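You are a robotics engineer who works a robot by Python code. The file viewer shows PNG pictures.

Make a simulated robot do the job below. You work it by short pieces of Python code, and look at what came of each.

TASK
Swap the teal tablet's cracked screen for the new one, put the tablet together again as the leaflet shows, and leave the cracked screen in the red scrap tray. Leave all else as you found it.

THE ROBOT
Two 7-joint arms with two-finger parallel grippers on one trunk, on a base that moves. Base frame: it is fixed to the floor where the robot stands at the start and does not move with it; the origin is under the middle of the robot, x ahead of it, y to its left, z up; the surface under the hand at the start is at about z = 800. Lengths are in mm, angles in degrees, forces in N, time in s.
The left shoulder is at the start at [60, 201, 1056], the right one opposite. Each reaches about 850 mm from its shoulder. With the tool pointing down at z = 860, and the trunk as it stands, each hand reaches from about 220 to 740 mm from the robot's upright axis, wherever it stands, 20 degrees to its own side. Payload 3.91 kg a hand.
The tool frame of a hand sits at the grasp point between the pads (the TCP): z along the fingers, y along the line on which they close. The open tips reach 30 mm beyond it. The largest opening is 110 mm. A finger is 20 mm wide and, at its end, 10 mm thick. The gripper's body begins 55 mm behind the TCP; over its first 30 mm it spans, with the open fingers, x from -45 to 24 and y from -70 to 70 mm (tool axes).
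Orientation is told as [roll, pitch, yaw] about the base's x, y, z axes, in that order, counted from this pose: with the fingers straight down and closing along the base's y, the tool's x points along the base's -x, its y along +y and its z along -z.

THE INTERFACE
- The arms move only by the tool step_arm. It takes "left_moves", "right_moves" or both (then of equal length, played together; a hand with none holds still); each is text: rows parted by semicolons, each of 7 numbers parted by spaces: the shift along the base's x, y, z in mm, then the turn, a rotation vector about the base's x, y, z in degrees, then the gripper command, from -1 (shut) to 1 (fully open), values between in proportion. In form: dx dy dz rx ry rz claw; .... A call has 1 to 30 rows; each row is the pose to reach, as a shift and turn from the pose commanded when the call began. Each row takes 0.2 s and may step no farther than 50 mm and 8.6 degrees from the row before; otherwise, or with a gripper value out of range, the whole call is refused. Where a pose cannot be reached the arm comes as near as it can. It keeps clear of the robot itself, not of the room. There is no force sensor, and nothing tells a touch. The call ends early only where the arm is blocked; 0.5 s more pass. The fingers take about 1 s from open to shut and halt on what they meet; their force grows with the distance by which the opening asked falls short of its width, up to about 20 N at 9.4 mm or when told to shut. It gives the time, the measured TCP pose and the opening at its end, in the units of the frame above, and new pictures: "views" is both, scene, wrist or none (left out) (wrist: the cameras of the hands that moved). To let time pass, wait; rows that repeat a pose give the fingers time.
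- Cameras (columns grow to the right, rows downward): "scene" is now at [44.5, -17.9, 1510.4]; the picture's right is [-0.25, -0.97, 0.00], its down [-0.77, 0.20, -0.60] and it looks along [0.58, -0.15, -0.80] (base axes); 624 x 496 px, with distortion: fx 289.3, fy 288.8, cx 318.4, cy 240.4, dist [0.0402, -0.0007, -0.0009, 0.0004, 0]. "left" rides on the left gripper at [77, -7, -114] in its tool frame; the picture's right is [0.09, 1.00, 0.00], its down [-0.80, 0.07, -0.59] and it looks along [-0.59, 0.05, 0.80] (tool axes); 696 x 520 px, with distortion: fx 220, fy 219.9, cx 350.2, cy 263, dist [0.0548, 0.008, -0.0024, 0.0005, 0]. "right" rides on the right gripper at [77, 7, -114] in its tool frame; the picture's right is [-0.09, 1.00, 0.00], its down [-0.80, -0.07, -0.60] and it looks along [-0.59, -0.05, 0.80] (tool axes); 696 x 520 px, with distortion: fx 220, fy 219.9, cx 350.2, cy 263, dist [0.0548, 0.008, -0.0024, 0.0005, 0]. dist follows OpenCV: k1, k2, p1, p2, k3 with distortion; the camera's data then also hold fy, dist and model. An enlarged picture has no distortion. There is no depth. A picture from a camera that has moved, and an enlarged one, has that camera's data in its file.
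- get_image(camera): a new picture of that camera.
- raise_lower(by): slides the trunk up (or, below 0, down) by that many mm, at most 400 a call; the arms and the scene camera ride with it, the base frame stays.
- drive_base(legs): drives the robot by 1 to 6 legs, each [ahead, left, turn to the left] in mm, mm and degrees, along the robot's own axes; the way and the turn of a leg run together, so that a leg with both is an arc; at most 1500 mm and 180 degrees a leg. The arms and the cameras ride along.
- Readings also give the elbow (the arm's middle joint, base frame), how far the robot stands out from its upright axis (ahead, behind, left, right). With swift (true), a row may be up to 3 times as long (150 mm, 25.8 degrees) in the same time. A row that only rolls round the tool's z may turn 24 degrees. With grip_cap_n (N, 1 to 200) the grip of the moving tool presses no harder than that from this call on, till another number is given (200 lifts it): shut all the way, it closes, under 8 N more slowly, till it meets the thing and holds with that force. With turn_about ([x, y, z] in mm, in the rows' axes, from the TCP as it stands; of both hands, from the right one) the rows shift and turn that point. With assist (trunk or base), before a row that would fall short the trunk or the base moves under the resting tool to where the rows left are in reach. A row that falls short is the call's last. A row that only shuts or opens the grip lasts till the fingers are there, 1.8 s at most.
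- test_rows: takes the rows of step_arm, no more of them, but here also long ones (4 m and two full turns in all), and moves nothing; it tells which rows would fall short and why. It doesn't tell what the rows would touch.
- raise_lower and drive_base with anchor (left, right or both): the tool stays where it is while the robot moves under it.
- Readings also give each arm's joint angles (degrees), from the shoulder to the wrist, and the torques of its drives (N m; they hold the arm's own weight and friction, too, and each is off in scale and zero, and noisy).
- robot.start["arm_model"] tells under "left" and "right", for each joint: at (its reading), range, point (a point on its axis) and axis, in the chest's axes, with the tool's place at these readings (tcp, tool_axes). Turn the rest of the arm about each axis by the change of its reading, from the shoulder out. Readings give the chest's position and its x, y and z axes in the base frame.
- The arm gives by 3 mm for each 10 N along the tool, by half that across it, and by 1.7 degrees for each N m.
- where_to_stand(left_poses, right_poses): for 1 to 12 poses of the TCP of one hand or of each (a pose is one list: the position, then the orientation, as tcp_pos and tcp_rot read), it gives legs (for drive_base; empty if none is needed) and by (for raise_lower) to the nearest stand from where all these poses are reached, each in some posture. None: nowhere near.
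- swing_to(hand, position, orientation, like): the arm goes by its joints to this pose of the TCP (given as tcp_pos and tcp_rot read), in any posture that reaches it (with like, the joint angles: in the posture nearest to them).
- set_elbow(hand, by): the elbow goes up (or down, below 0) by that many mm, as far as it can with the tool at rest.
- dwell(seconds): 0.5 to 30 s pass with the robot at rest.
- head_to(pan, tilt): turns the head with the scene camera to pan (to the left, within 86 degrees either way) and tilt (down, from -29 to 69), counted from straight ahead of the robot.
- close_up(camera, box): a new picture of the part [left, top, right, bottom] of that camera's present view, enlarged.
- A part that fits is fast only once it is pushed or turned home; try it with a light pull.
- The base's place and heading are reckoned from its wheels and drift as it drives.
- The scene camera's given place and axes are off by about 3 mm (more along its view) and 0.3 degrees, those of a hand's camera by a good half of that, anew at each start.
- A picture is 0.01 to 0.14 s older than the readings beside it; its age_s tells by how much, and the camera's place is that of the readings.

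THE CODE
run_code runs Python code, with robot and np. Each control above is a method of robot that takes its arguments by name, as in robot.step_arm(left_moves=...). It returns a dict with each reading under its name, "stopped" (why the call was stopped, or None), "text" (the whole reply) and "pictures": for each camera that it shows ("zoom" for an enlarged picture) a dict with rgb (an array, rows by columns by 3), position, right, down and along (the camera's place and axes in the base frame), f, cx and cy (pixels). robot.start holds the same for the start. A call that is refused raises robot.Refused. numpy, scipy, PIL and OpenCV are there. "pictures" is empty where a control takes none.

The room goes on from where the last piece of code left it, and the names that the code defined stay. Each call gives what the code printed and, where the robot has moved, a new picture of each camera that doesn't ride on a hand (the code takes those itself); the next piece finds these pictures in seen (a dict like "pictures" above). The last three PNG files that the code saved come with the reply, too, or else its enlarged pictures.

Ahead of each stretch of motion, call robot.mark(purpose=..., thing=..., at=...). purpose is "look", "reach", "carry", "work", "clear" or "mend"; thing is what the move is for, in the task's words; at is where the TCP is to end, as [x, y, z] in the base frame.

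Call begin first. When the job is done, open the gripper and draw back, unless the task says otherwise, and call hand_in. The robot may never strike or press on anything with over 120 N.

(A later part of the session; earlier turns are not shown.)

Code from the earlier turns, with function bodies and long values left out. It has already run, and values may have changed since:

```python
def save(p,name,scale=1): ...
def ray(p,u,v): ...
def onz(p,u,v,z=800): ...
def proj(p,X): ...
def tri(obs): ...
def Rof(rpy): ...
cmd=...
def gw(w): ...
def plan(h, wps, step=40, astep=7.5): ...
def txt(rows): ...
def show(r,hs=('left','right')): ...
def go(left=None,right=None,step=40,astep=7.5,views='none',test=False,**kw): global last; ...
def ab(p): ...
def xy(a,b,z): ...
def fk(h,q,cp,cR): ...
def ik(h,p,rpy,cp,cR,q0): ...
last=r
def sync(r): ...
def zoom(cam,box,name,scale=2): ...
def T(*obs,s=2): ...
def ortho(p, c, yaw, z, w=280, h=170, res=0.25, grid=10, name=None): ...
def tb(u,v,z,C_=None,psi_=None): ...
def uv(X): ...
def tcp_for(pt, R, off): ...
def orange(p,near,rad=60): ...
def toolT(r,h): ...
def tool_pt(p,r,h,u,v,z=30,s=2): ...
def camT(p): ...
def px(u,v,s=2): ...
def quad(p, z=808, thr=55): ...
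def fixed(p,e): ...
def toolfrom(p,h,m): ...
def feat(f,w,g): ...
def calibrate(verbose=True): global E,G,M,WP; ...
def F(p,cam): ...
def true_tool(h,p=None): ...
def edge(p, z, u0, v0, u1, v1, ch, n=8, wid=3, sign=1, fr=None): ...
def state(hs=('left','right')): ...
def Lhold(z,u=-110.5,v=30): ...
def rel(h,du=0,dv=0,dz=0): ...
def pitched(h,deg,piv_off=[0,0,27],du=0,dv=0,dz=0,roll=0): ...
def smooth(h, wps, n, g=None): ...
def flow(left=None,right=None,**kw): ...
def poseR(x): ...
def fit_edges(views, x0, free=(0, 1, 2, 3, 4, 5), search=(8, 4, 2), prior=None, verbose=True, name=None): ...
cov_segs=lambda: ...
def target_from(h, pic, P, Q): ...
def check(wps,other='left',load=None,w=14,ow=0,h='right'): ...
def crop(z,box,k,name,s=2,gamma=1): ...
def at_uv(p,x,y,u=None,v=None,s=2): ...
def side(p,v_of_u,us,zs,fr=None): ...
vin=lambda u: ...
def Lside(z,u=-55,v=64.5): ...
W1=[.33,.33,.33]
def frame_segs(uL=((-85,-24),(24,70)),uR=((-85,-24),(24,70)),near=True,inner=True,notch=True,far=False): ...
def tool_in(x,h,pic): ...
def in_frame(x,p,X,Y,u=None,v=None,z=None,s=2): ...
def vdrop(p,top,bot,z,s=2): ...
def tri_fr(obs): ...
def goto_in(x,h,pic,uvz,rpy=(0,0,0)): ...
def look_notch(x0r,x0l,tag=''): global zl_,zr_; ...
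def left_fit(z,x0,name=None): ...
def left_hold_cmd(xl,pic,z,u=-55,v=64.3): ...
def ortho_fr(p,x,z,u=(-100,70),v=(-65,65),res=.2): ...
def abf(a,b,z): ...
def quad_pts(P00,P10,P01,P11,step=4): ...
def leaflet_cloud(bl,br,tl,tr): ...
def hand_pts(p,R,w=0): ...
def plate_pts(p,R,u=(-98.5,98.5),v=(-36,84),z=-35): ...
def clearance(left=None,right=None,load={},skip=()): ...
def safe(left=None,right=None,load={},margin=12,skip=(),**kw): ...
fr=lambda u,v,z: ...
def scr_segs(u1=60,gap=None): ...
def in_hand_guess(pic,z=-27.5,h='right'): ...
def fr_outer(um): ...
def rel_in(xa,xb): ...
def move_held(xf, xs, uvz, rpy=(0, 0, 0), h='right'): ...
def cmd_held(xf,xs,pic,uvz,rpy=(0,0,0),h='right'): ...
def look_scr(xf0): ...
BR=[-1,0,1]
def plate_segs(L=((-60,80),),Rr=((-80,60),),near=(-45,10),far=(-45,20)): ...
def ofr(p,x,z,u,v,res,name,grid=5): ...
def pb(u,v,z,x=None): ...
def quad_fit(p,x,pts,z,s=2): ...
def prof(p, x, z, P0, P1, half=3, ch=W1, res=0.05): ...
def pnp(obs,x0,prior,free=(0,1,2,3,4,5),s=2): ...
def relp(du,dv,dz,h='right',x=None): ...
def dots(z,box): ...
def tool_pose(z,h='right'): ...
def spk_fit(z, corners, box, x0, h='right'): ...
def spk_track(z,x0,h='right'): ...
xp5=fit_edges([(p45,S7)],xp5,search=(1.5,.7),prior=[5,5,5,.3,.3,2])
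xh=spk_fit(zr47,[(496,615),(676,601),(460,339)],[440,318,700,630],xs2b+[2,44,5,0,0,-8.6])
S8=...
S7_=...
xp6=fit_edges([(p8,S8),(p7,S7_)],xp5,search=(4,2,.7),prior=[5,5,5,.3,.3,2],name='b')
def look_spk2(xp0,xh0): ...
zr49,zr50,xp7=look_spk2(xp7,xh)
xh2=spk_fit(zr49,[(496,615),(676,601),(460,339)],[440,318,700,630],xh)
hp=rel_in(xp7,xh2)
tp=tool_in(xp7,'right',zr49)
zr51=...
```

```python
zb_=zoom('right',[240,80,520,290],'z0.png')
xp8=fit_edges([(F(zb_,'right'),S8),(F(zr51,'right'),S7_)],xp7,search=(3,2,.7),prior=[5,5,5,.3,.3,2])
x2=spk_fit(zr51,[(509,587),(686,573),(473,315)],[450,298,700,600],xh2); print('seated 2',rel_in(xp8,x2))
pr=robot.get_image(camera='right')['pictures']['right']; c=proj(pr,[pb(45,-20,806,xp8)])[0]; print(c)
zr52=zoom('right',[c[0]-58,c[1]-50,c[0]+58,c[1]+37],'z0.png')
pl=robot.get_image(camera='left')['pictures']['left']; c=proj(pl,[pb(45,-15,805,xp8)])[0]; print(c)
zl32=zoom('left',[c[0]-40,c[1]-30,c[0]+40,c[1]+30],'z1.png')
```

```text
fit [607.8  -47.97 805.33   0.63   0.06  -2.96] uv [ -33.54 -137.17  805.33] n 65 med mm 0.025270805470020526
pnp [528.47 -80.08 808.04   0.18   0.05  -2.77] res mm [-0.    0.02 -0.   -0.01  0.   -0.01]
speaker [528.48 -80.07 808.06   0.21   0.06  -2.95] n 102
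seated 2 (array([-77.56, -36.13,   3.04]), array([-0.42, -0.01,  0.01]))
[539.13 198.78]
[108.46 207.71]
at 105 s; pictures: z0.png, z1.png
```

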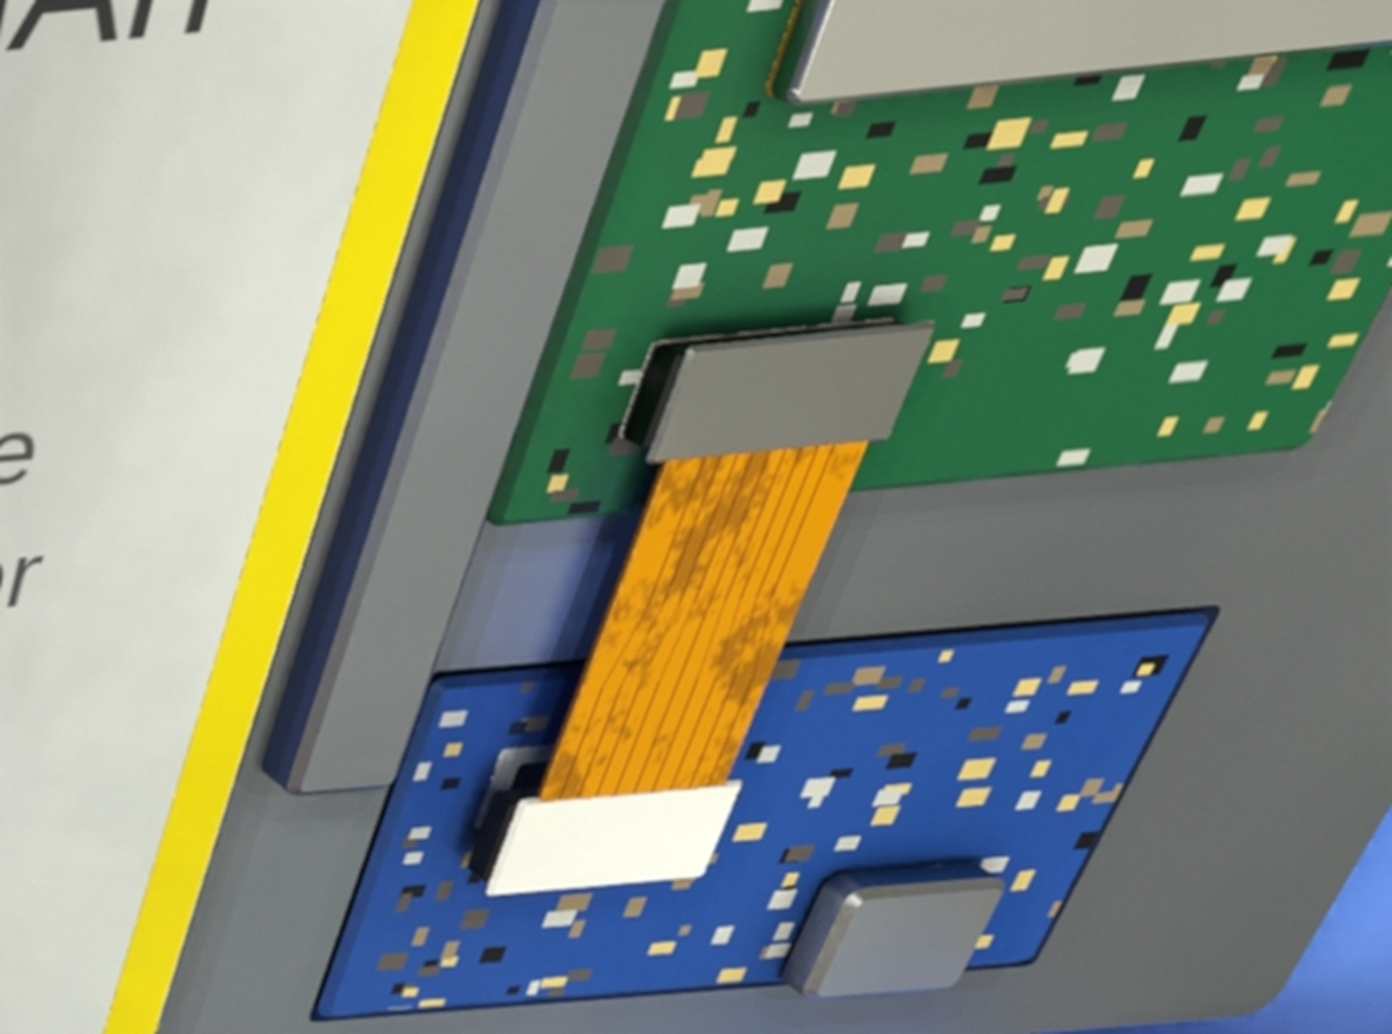

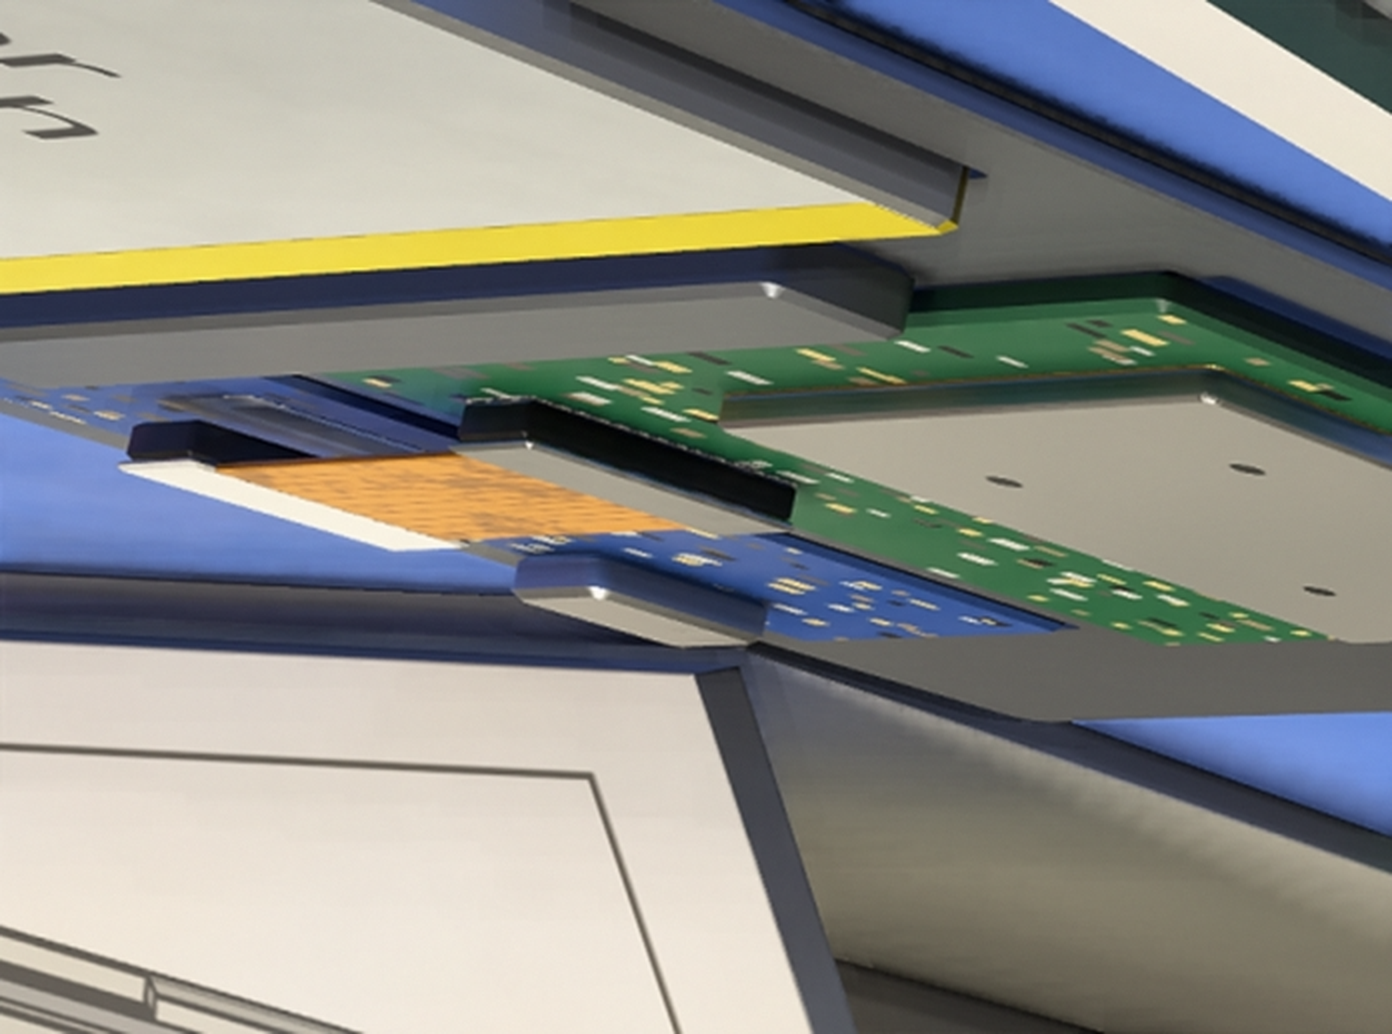

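```python
XP=np.r_[xp5[:3],0,0,xp5[5]]
p_=cmd['right']['p'].copy(); tgt=pb(59.5,22,848)
robot.mark(purpose='mend',thing='green board',at=[float(tgt[0]),float(tgt[1]),834.0])
safe(right=[(p_+[2,2,14],[0,0.4,-90],gw(26),1.5),(p_*.55+tgt*.45+[0,0,22],[0,0.3,-42],gw(34)),(tgt,[0.1,0.3,-3],gw(41))],margin=10)
zr53=zoom('right',[292,180,428,282],'z0.png'); zr54=zoom('right',[190,40,520,290],'z1.png')
pl=robot.get_image(camera='left')['pictures']['left']; c=proj(pl,[pb(60,20,808)])[0]; print(c)
zl33=zoom('left',[c[0]-70,c[1]-52,c[0]+70,c[1]+52],'z2.png')
```

```text
{('right', 'leaflet'): (26.8, 15.0), ('right', 'tray'): (54.9, 0.0)}
right [665.3 -29.1 846.9] [-0.1  0.  -3.3] w 41.0 cmd [667.12 -29.12 848.  ] elb [421.9, -96.8, 1238.1] 
  j [-31.7, 66.8, -8.6, 69.9, -12.3, 53.6, 18.7] tq [-7.26, -17.53, 0.54, -4.43, 0.08, 0.11, 0.08]
t 108.2 stopped None
[157.15 214.68]
at 108 s; pictures: scene, z0.png, z1.png, z2.png
```

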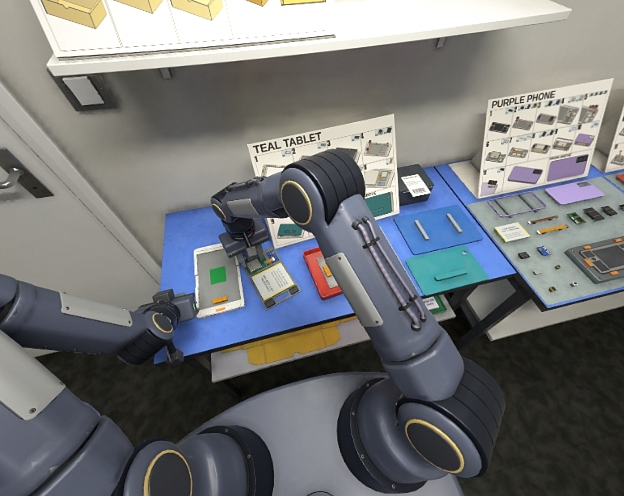

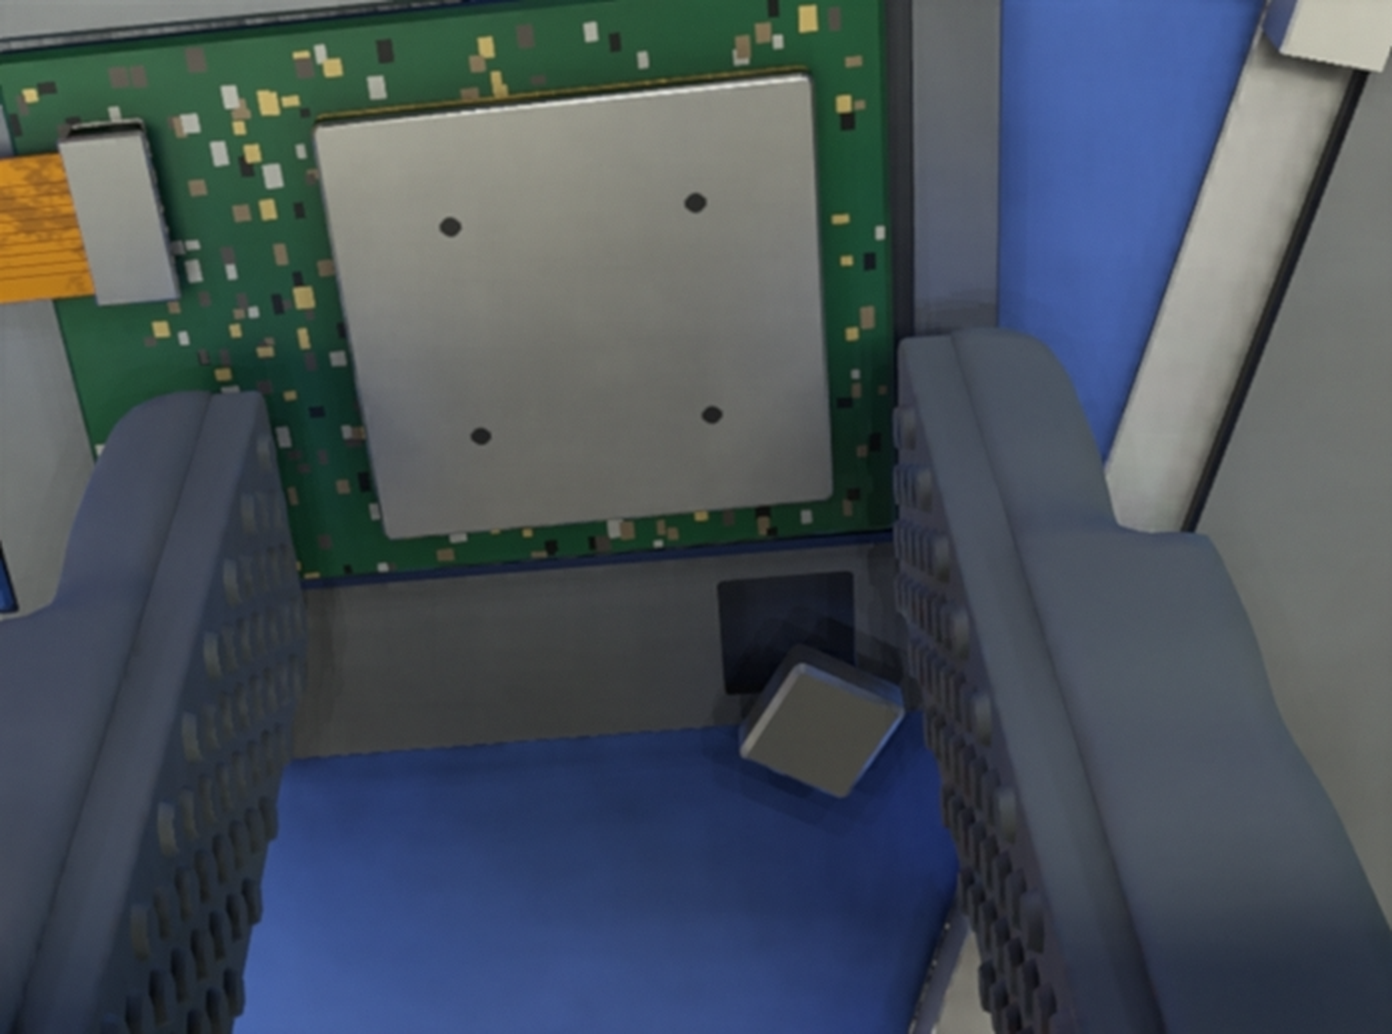

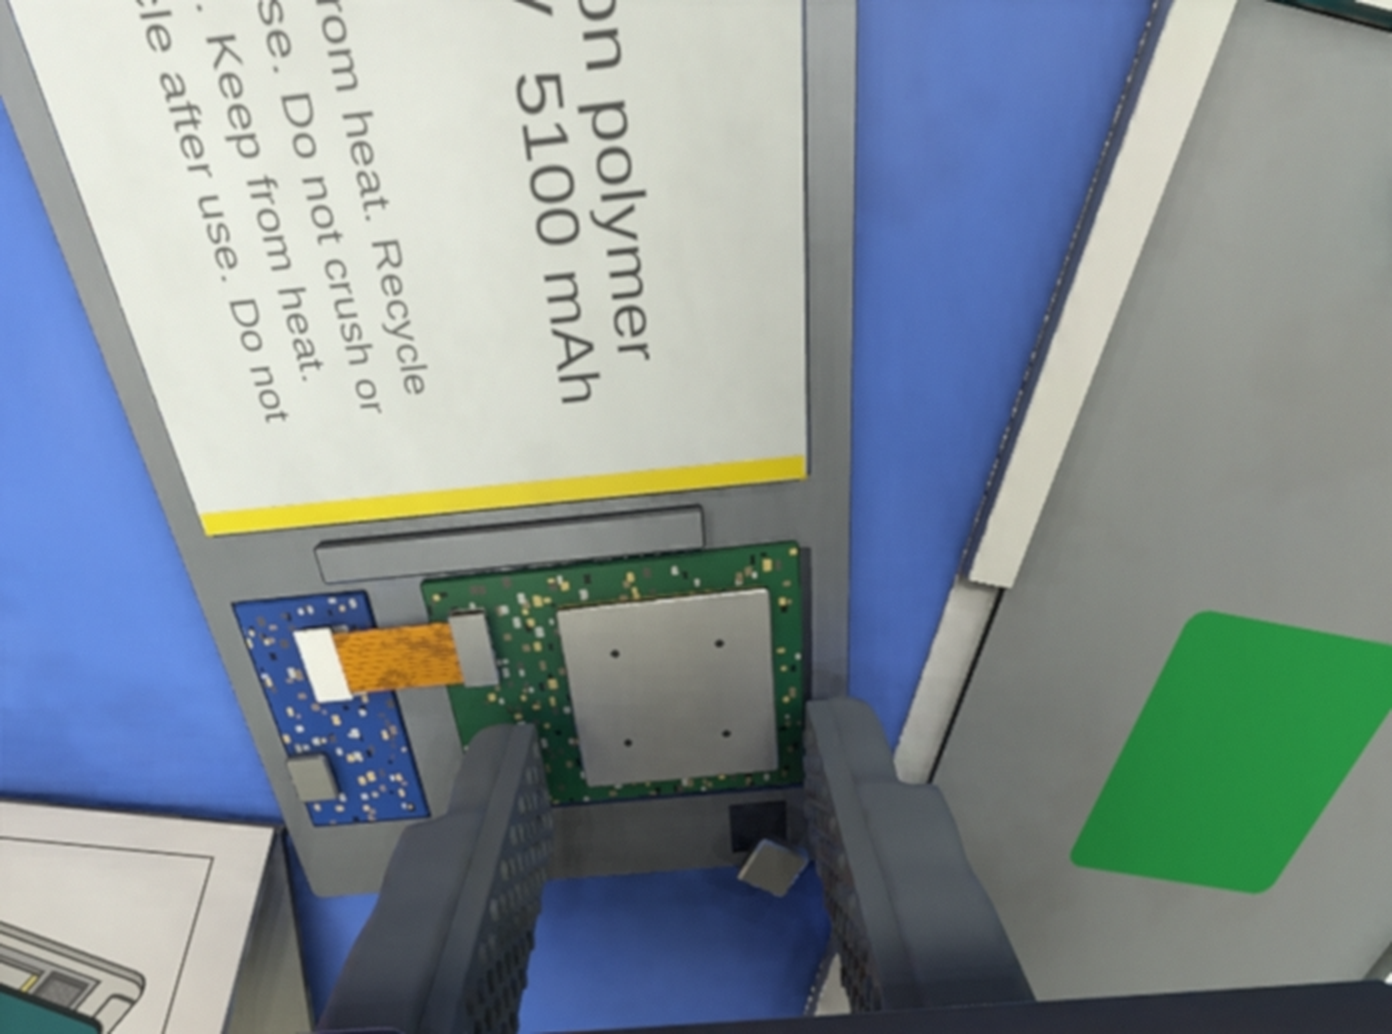

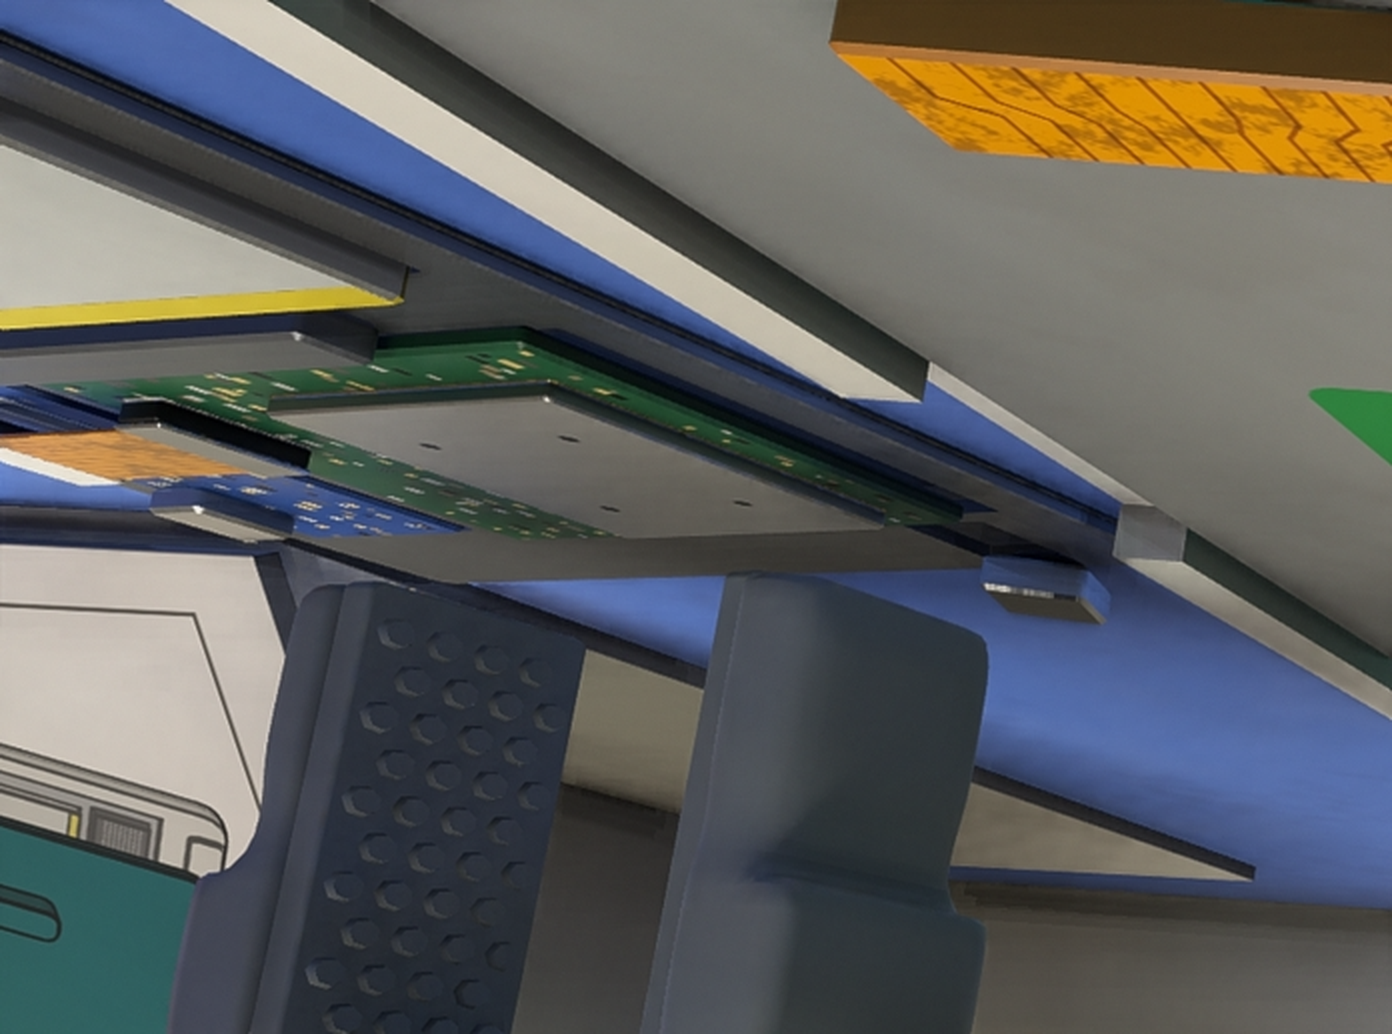

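```python
pa=F(zr53,'right');pb_=F(zr54,'right');pl_=F(zl33,'left')
SA=[((89.7,28,0),(89.7,-3,0),BR,1),((32,52.4,0),(52,52.4,0),BR,1),((75.95,31.5,0),(75.95,40.5,0),W1,1),((77,30.45,0),(85.5,30.45,0),W1,-1),((77,41.3,0),(82,41.3,0),W1,1),((73.75,-3,0),(73.75,43,0),[1,0,0],-1),((31.5,46.4,0),(52,46.4,0),W1,1)]
SB=[((-40,52.4,0),(50,52.4,0),BR,1),((60,-52.4,0),(-35,-52.4,0),BR,1),((89.7,25,0),(89.7,-3,0),BR,1)]
xq=fit_edges([(pa,SA),(pb_,SB)],XP,search=(4,2,.8),prior=[5,5,5,.3,.3,2],name='b'); print('tool in plate',tool_in(xq,'right',zr53))
print('shield'); cs=quad_fit(pa,xq,[(314,122),(386,541),(834,497),(811,72)],2.6)
print('board',[in_frame(xq,pb_,a,b,z=1.2)[:2] for a,b in [(420,579),(799,541)]],[in_frame(xq,pa,a,b,z=1.2)[:2] for a,b in [(889,20),(893,320),(320,577),(880,531),(50,303),(92,455)]])
print('module'); cm=quad_fit(pa,xq,[(803,660),(906,712),(842,798),(739,750)],4.2)
# plate in the left picture
xl=pnp([(pl_,(89.65,-52.4,0),(452,584)),(pl_,(73.75,46.4,0),(997,512)),(pl_,(86.75,30.45,0),(985,556)),(pl_,(30.5,46.4,0),(553,329)),(pl_,(73.8,-24.9,0),(470,529))],xq+[0,0,-2,0,0,0],[5,5,5,.3,.3,1])
print('shield corner',in_frame(xl,pl_,547,397,u=cs[0]-16),in_frame(xl,pl_,547,397,v=cs[1]+17),in_frame(xl,pl_,272,412,u=cs[0]-16))
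print('board corner',in_frame(xl,pl_,522,344,u=29.3),in_frame(xl,pl_,524,328,u=29.3))
```

```text
fit [604.56 -48.69 805.05  -0.01   0.08  -3.05] uv [ -36.39 -138.87  805.05] n 78 med mm 0.02029599473803387
tool in plate (array([60.12, 22.41, 43.88]), array([-0.14, -0.26, -0.38]))
shield
c [52.26 22.63  2.6 ] len 32.26199132488427 34.014695788726684 dirs 0.5576259352389338 90.7118023716539
board [array([ 29.88, -15.44]), array([29.62, 44.37])] [array([33.49, 44.76]), array([54.87, 44.71]), array([72.12, -0.17]), array([72.1 , 43.45]), array([ 47.93, -15.79]), array([ 60.12, -15.51])]
module
c [88.18 38.25  4.2 ] len 9.821271955210287 9.67441797972897 dirs 55.289418732823165 -33.956373539992434
pnp [604.81 -52.25 801.71  -0.02   0.28  -2.63] res mm [-0.14 -0.15  0.07 -0.12 -0.07  0.23 -0.05 -0.05  1.4   0.21]
shield corner [36.26 38.52  3.38] [35.53 39.63  3.75] [36.26  5.41  3.39]
board corner [29.3  45.14  1.9 ] [29.3  45.    0.44]
at 108 s; pictures: b0.png, b1.png
```

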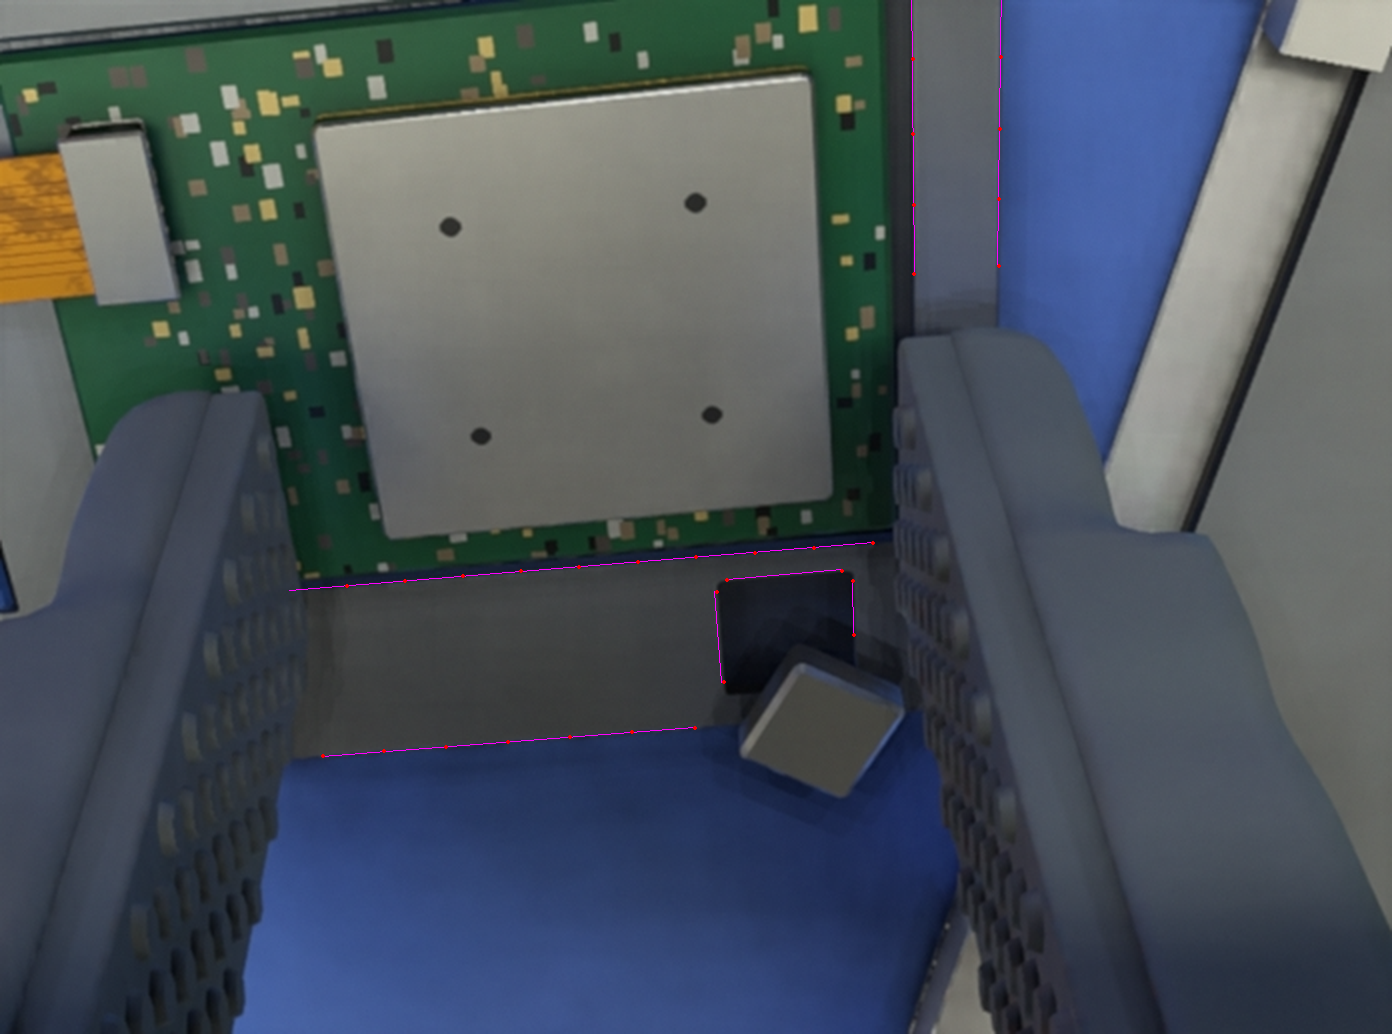

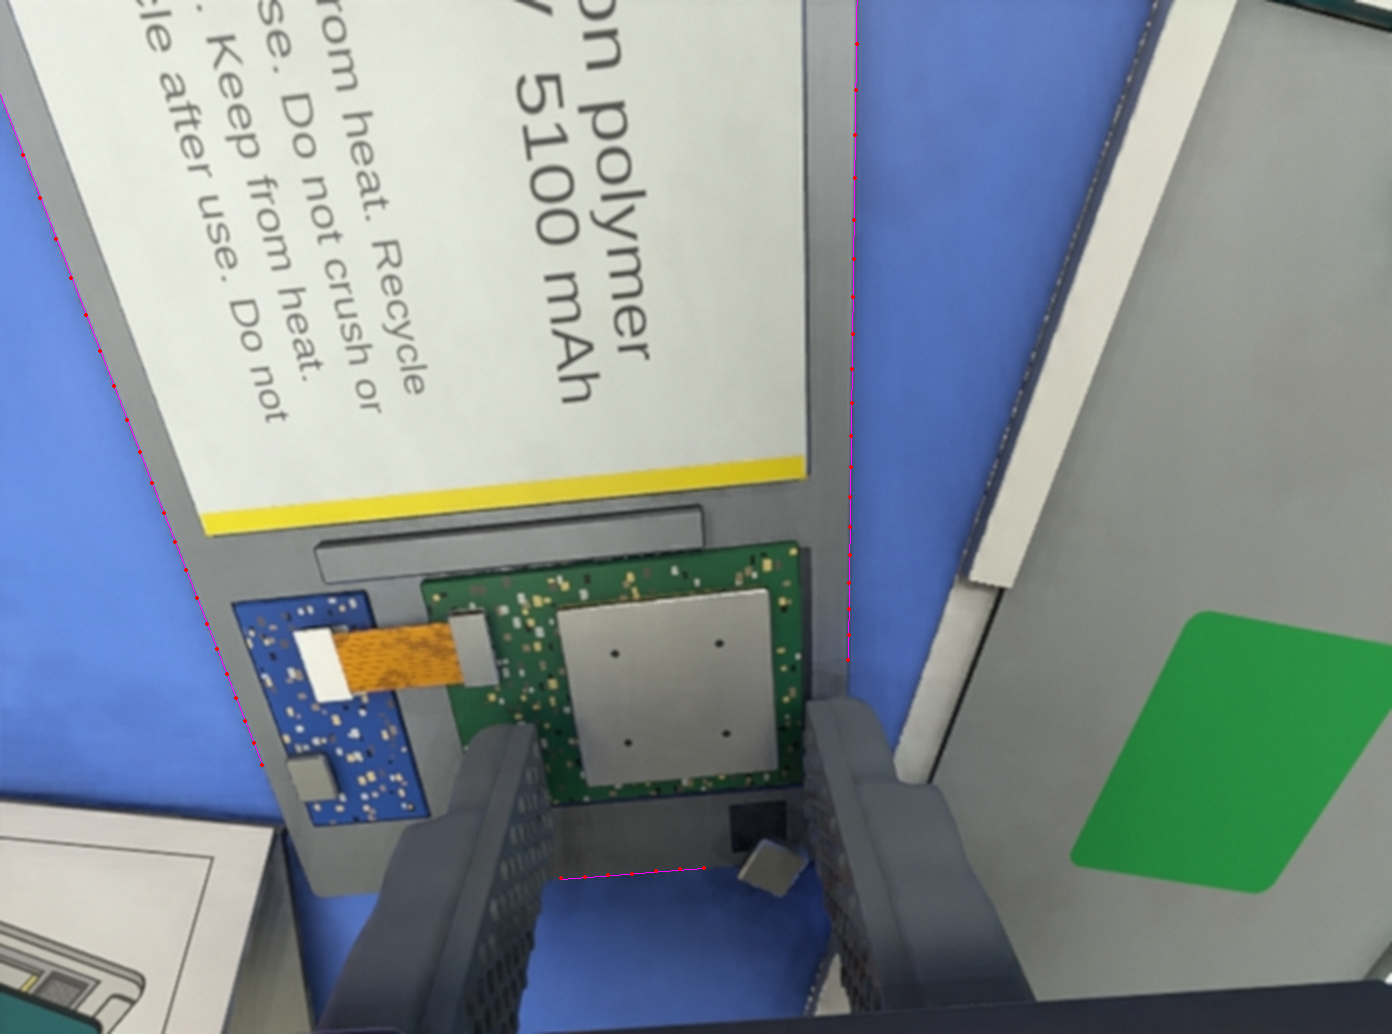

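```python
P,Q=goto_in(xq,'right',zr53,(60.8,22.65,32.1),(0,0,0.4)); print(P,Q.as_euler('xyz',degrees=True))
go(right=[(P+[0,0,4],Q,None,1),(P,Q,None,2)])
def look_green(x0,nm=None):
    za=zoom('right',[292,170,428,272],'z0.png'); zb=zoom('right',[170,40,500,290],'z1.png'); pa=F(za,'right');pb_=F(zb,'right')
    SA=[((89.7,28,0),(89.7,10,0),BR,1),((32,52.4,0),(46,52.4,0),BR,1),((77,30.45,0),(85.5,30.45,0),W1,-1),((75.95,31.5,0),(75.95,37,0),W1,1),((73.75,8,0),(73.75,36,0),[1,0,0],-1),((31.5,46.4,0),(46,46.4,0),W1,1)]
    SB=[((-35,52.4,0),(45,52.4,0),BR,1),((60,-52.4,0),(-25,-52.4,0),BR,1),((89.7,25,0),(89.7,10,0),BR,1)]
    x=fit_edges([(pa,SA),(pb_,SB)],x0,search=(4,2,.8),prior=[5,5,5,.3,.3,2],name=nm); print('tool in plate',tool_in(x,'right',za))
    pl=robot.get_image(camera='left')['pictures']['left']; c=proj(pl,[pb(55,30,805)])[0]
    zl=zoom('left',[c[0]-45,c[1]-34,c[0]+45,c[1]+34],'z2.png'); return za,zb,zl,x
zr55,zr56,zl34,xq2=look_green(xq)
```

```text
[667.8  -28.92 836.22] [ 0.25  0.56 -2.21]
right [666.5 -29.  835.3] [ 0.2  0.5 -2.2] w 41.0 cmd [667.8  -28.92 836.22] elb [428.1, -96.0, 1230.8] 
  j [-31.0, 68.4, -8.3, 69.0, -12.4, 53.2, 17.7] tq [-7.42, -16.42, 0.34, -4.15, -0.01, 0.18, 0.01]
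t 109.3 stopped None
fit [604.04 -49.17 804.    -0.07   0.09  -2.81] uv [ -36.73 -139.48  804.  ] n 63 med mm 0.019279987278128703
tool in plate (array([61.1 , 22.89, 31.55]), array([0.15, 0.25, 0.55]))
at 109 s; pictures: scene, z0.png, z1.png, z2.png
```

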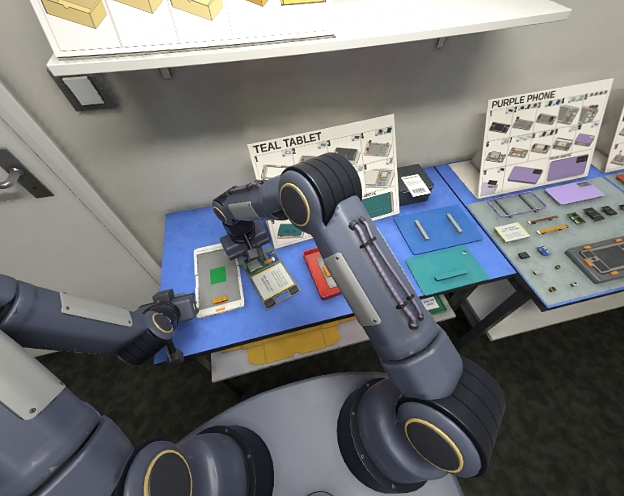

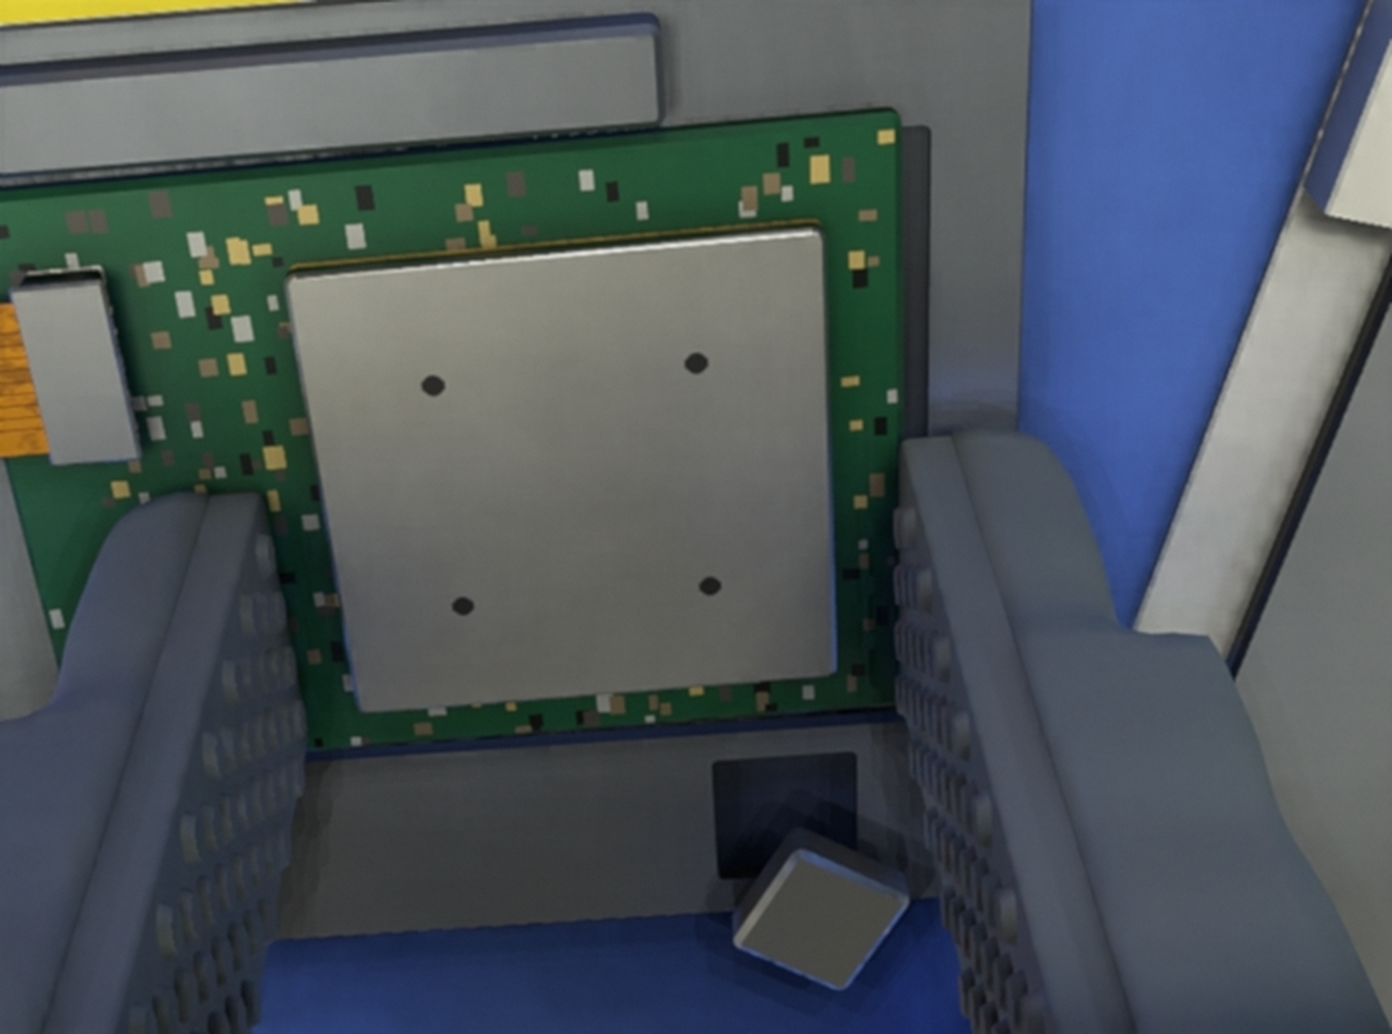

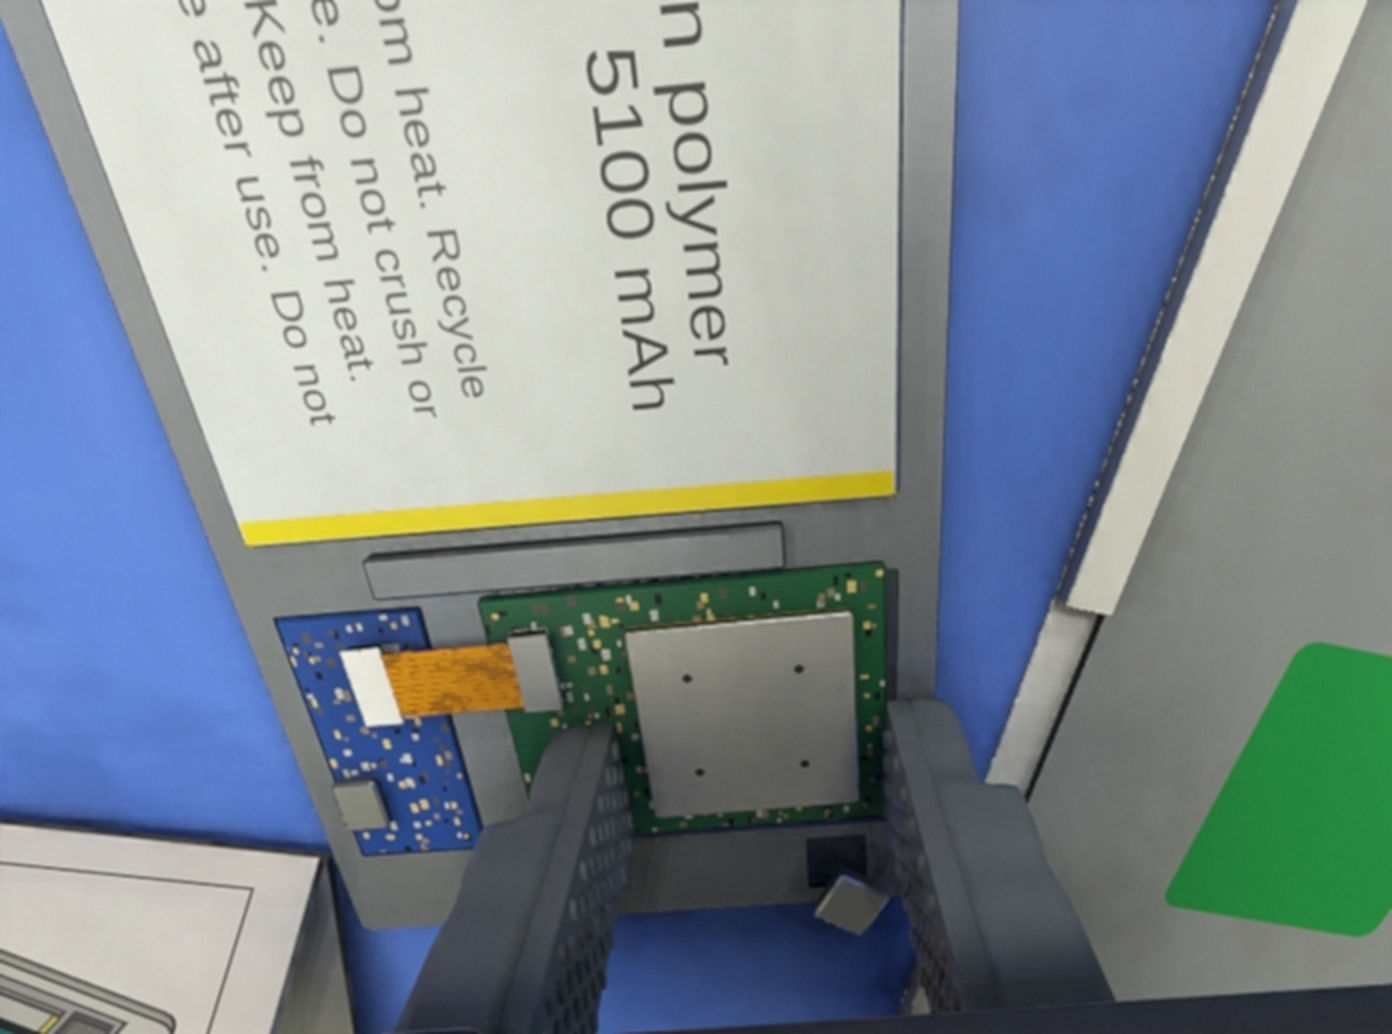

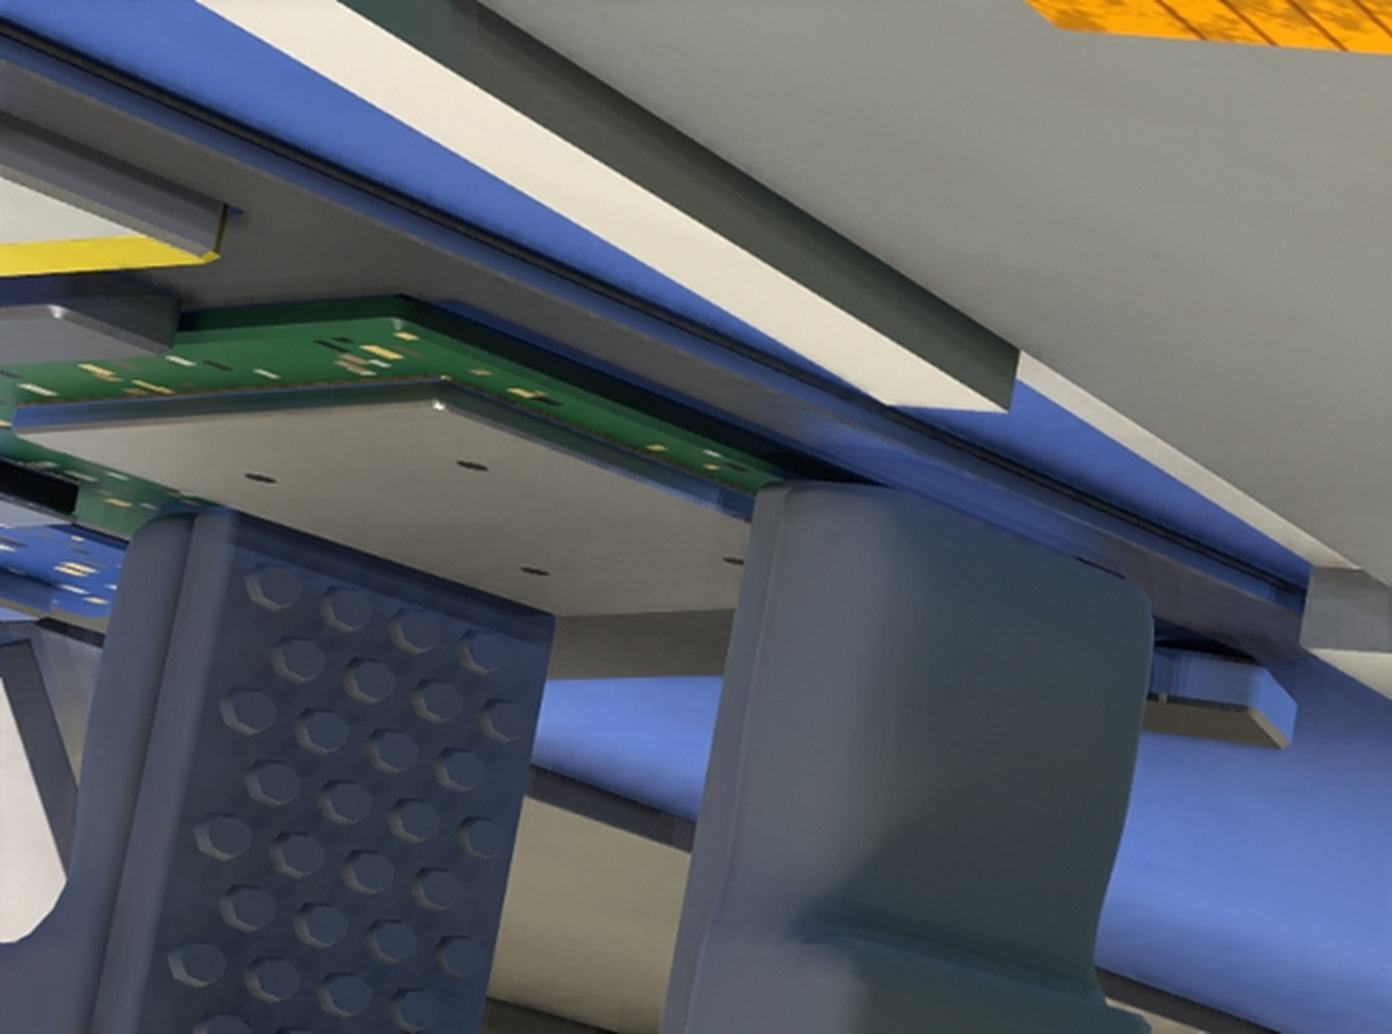

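```python
go(right=[(None,None,-1,1)],grip_cap_n=8)
assert 31<last['right_width']<36
go(right=[(relp(0.3,0.3,1.0),None,None,1),(relp(1.35,1.25,0.8),None,None,2)])
zr55,zr56,zl34,xq3=look_green(xq2)
```

```text
right [666.3 -29.  835.7] [ 0.2  0.2 -2.3] w 33.3 cmd [667.8  -28.92 836.22] elb [424.8, -98.2, 1228.3] 
  j [-31.0, 68.2, -8.3, 69.3, -12.5, 52.8, 17.7] tq [-7.42, -16.8, 0.93, -4.78, 0.0, 0.29, -0.03]
t 110.5 stopped None
right [667.4 -27.9 835. ] [ 0.2  0.2 -2.3] w 33.3 cmd [669.21 -27.74 837.02] elb [425.1, -96.2, 1229.3] 
  j [-31.1, 68.4, -8.3, 68.8, -12.4, 53.1, 17.8] tq [-7.37, -16.64, 0.8, -4.84, 0.06, 0.31, -0.05]
t 111.3 stopped None
fit [604.61 -47.28 803.35  -0.93   0.24  -2.83] uv [ -36.78 -137.51  803.35] n 63 med mm 0.024029991221482572
tool in plate (array([61.5 , 23.49, 33.29]), array([ 1.08, -0.11,  0.57]))
at 111 s; pictures: scene, z0.png, z1.png, z2.png
```

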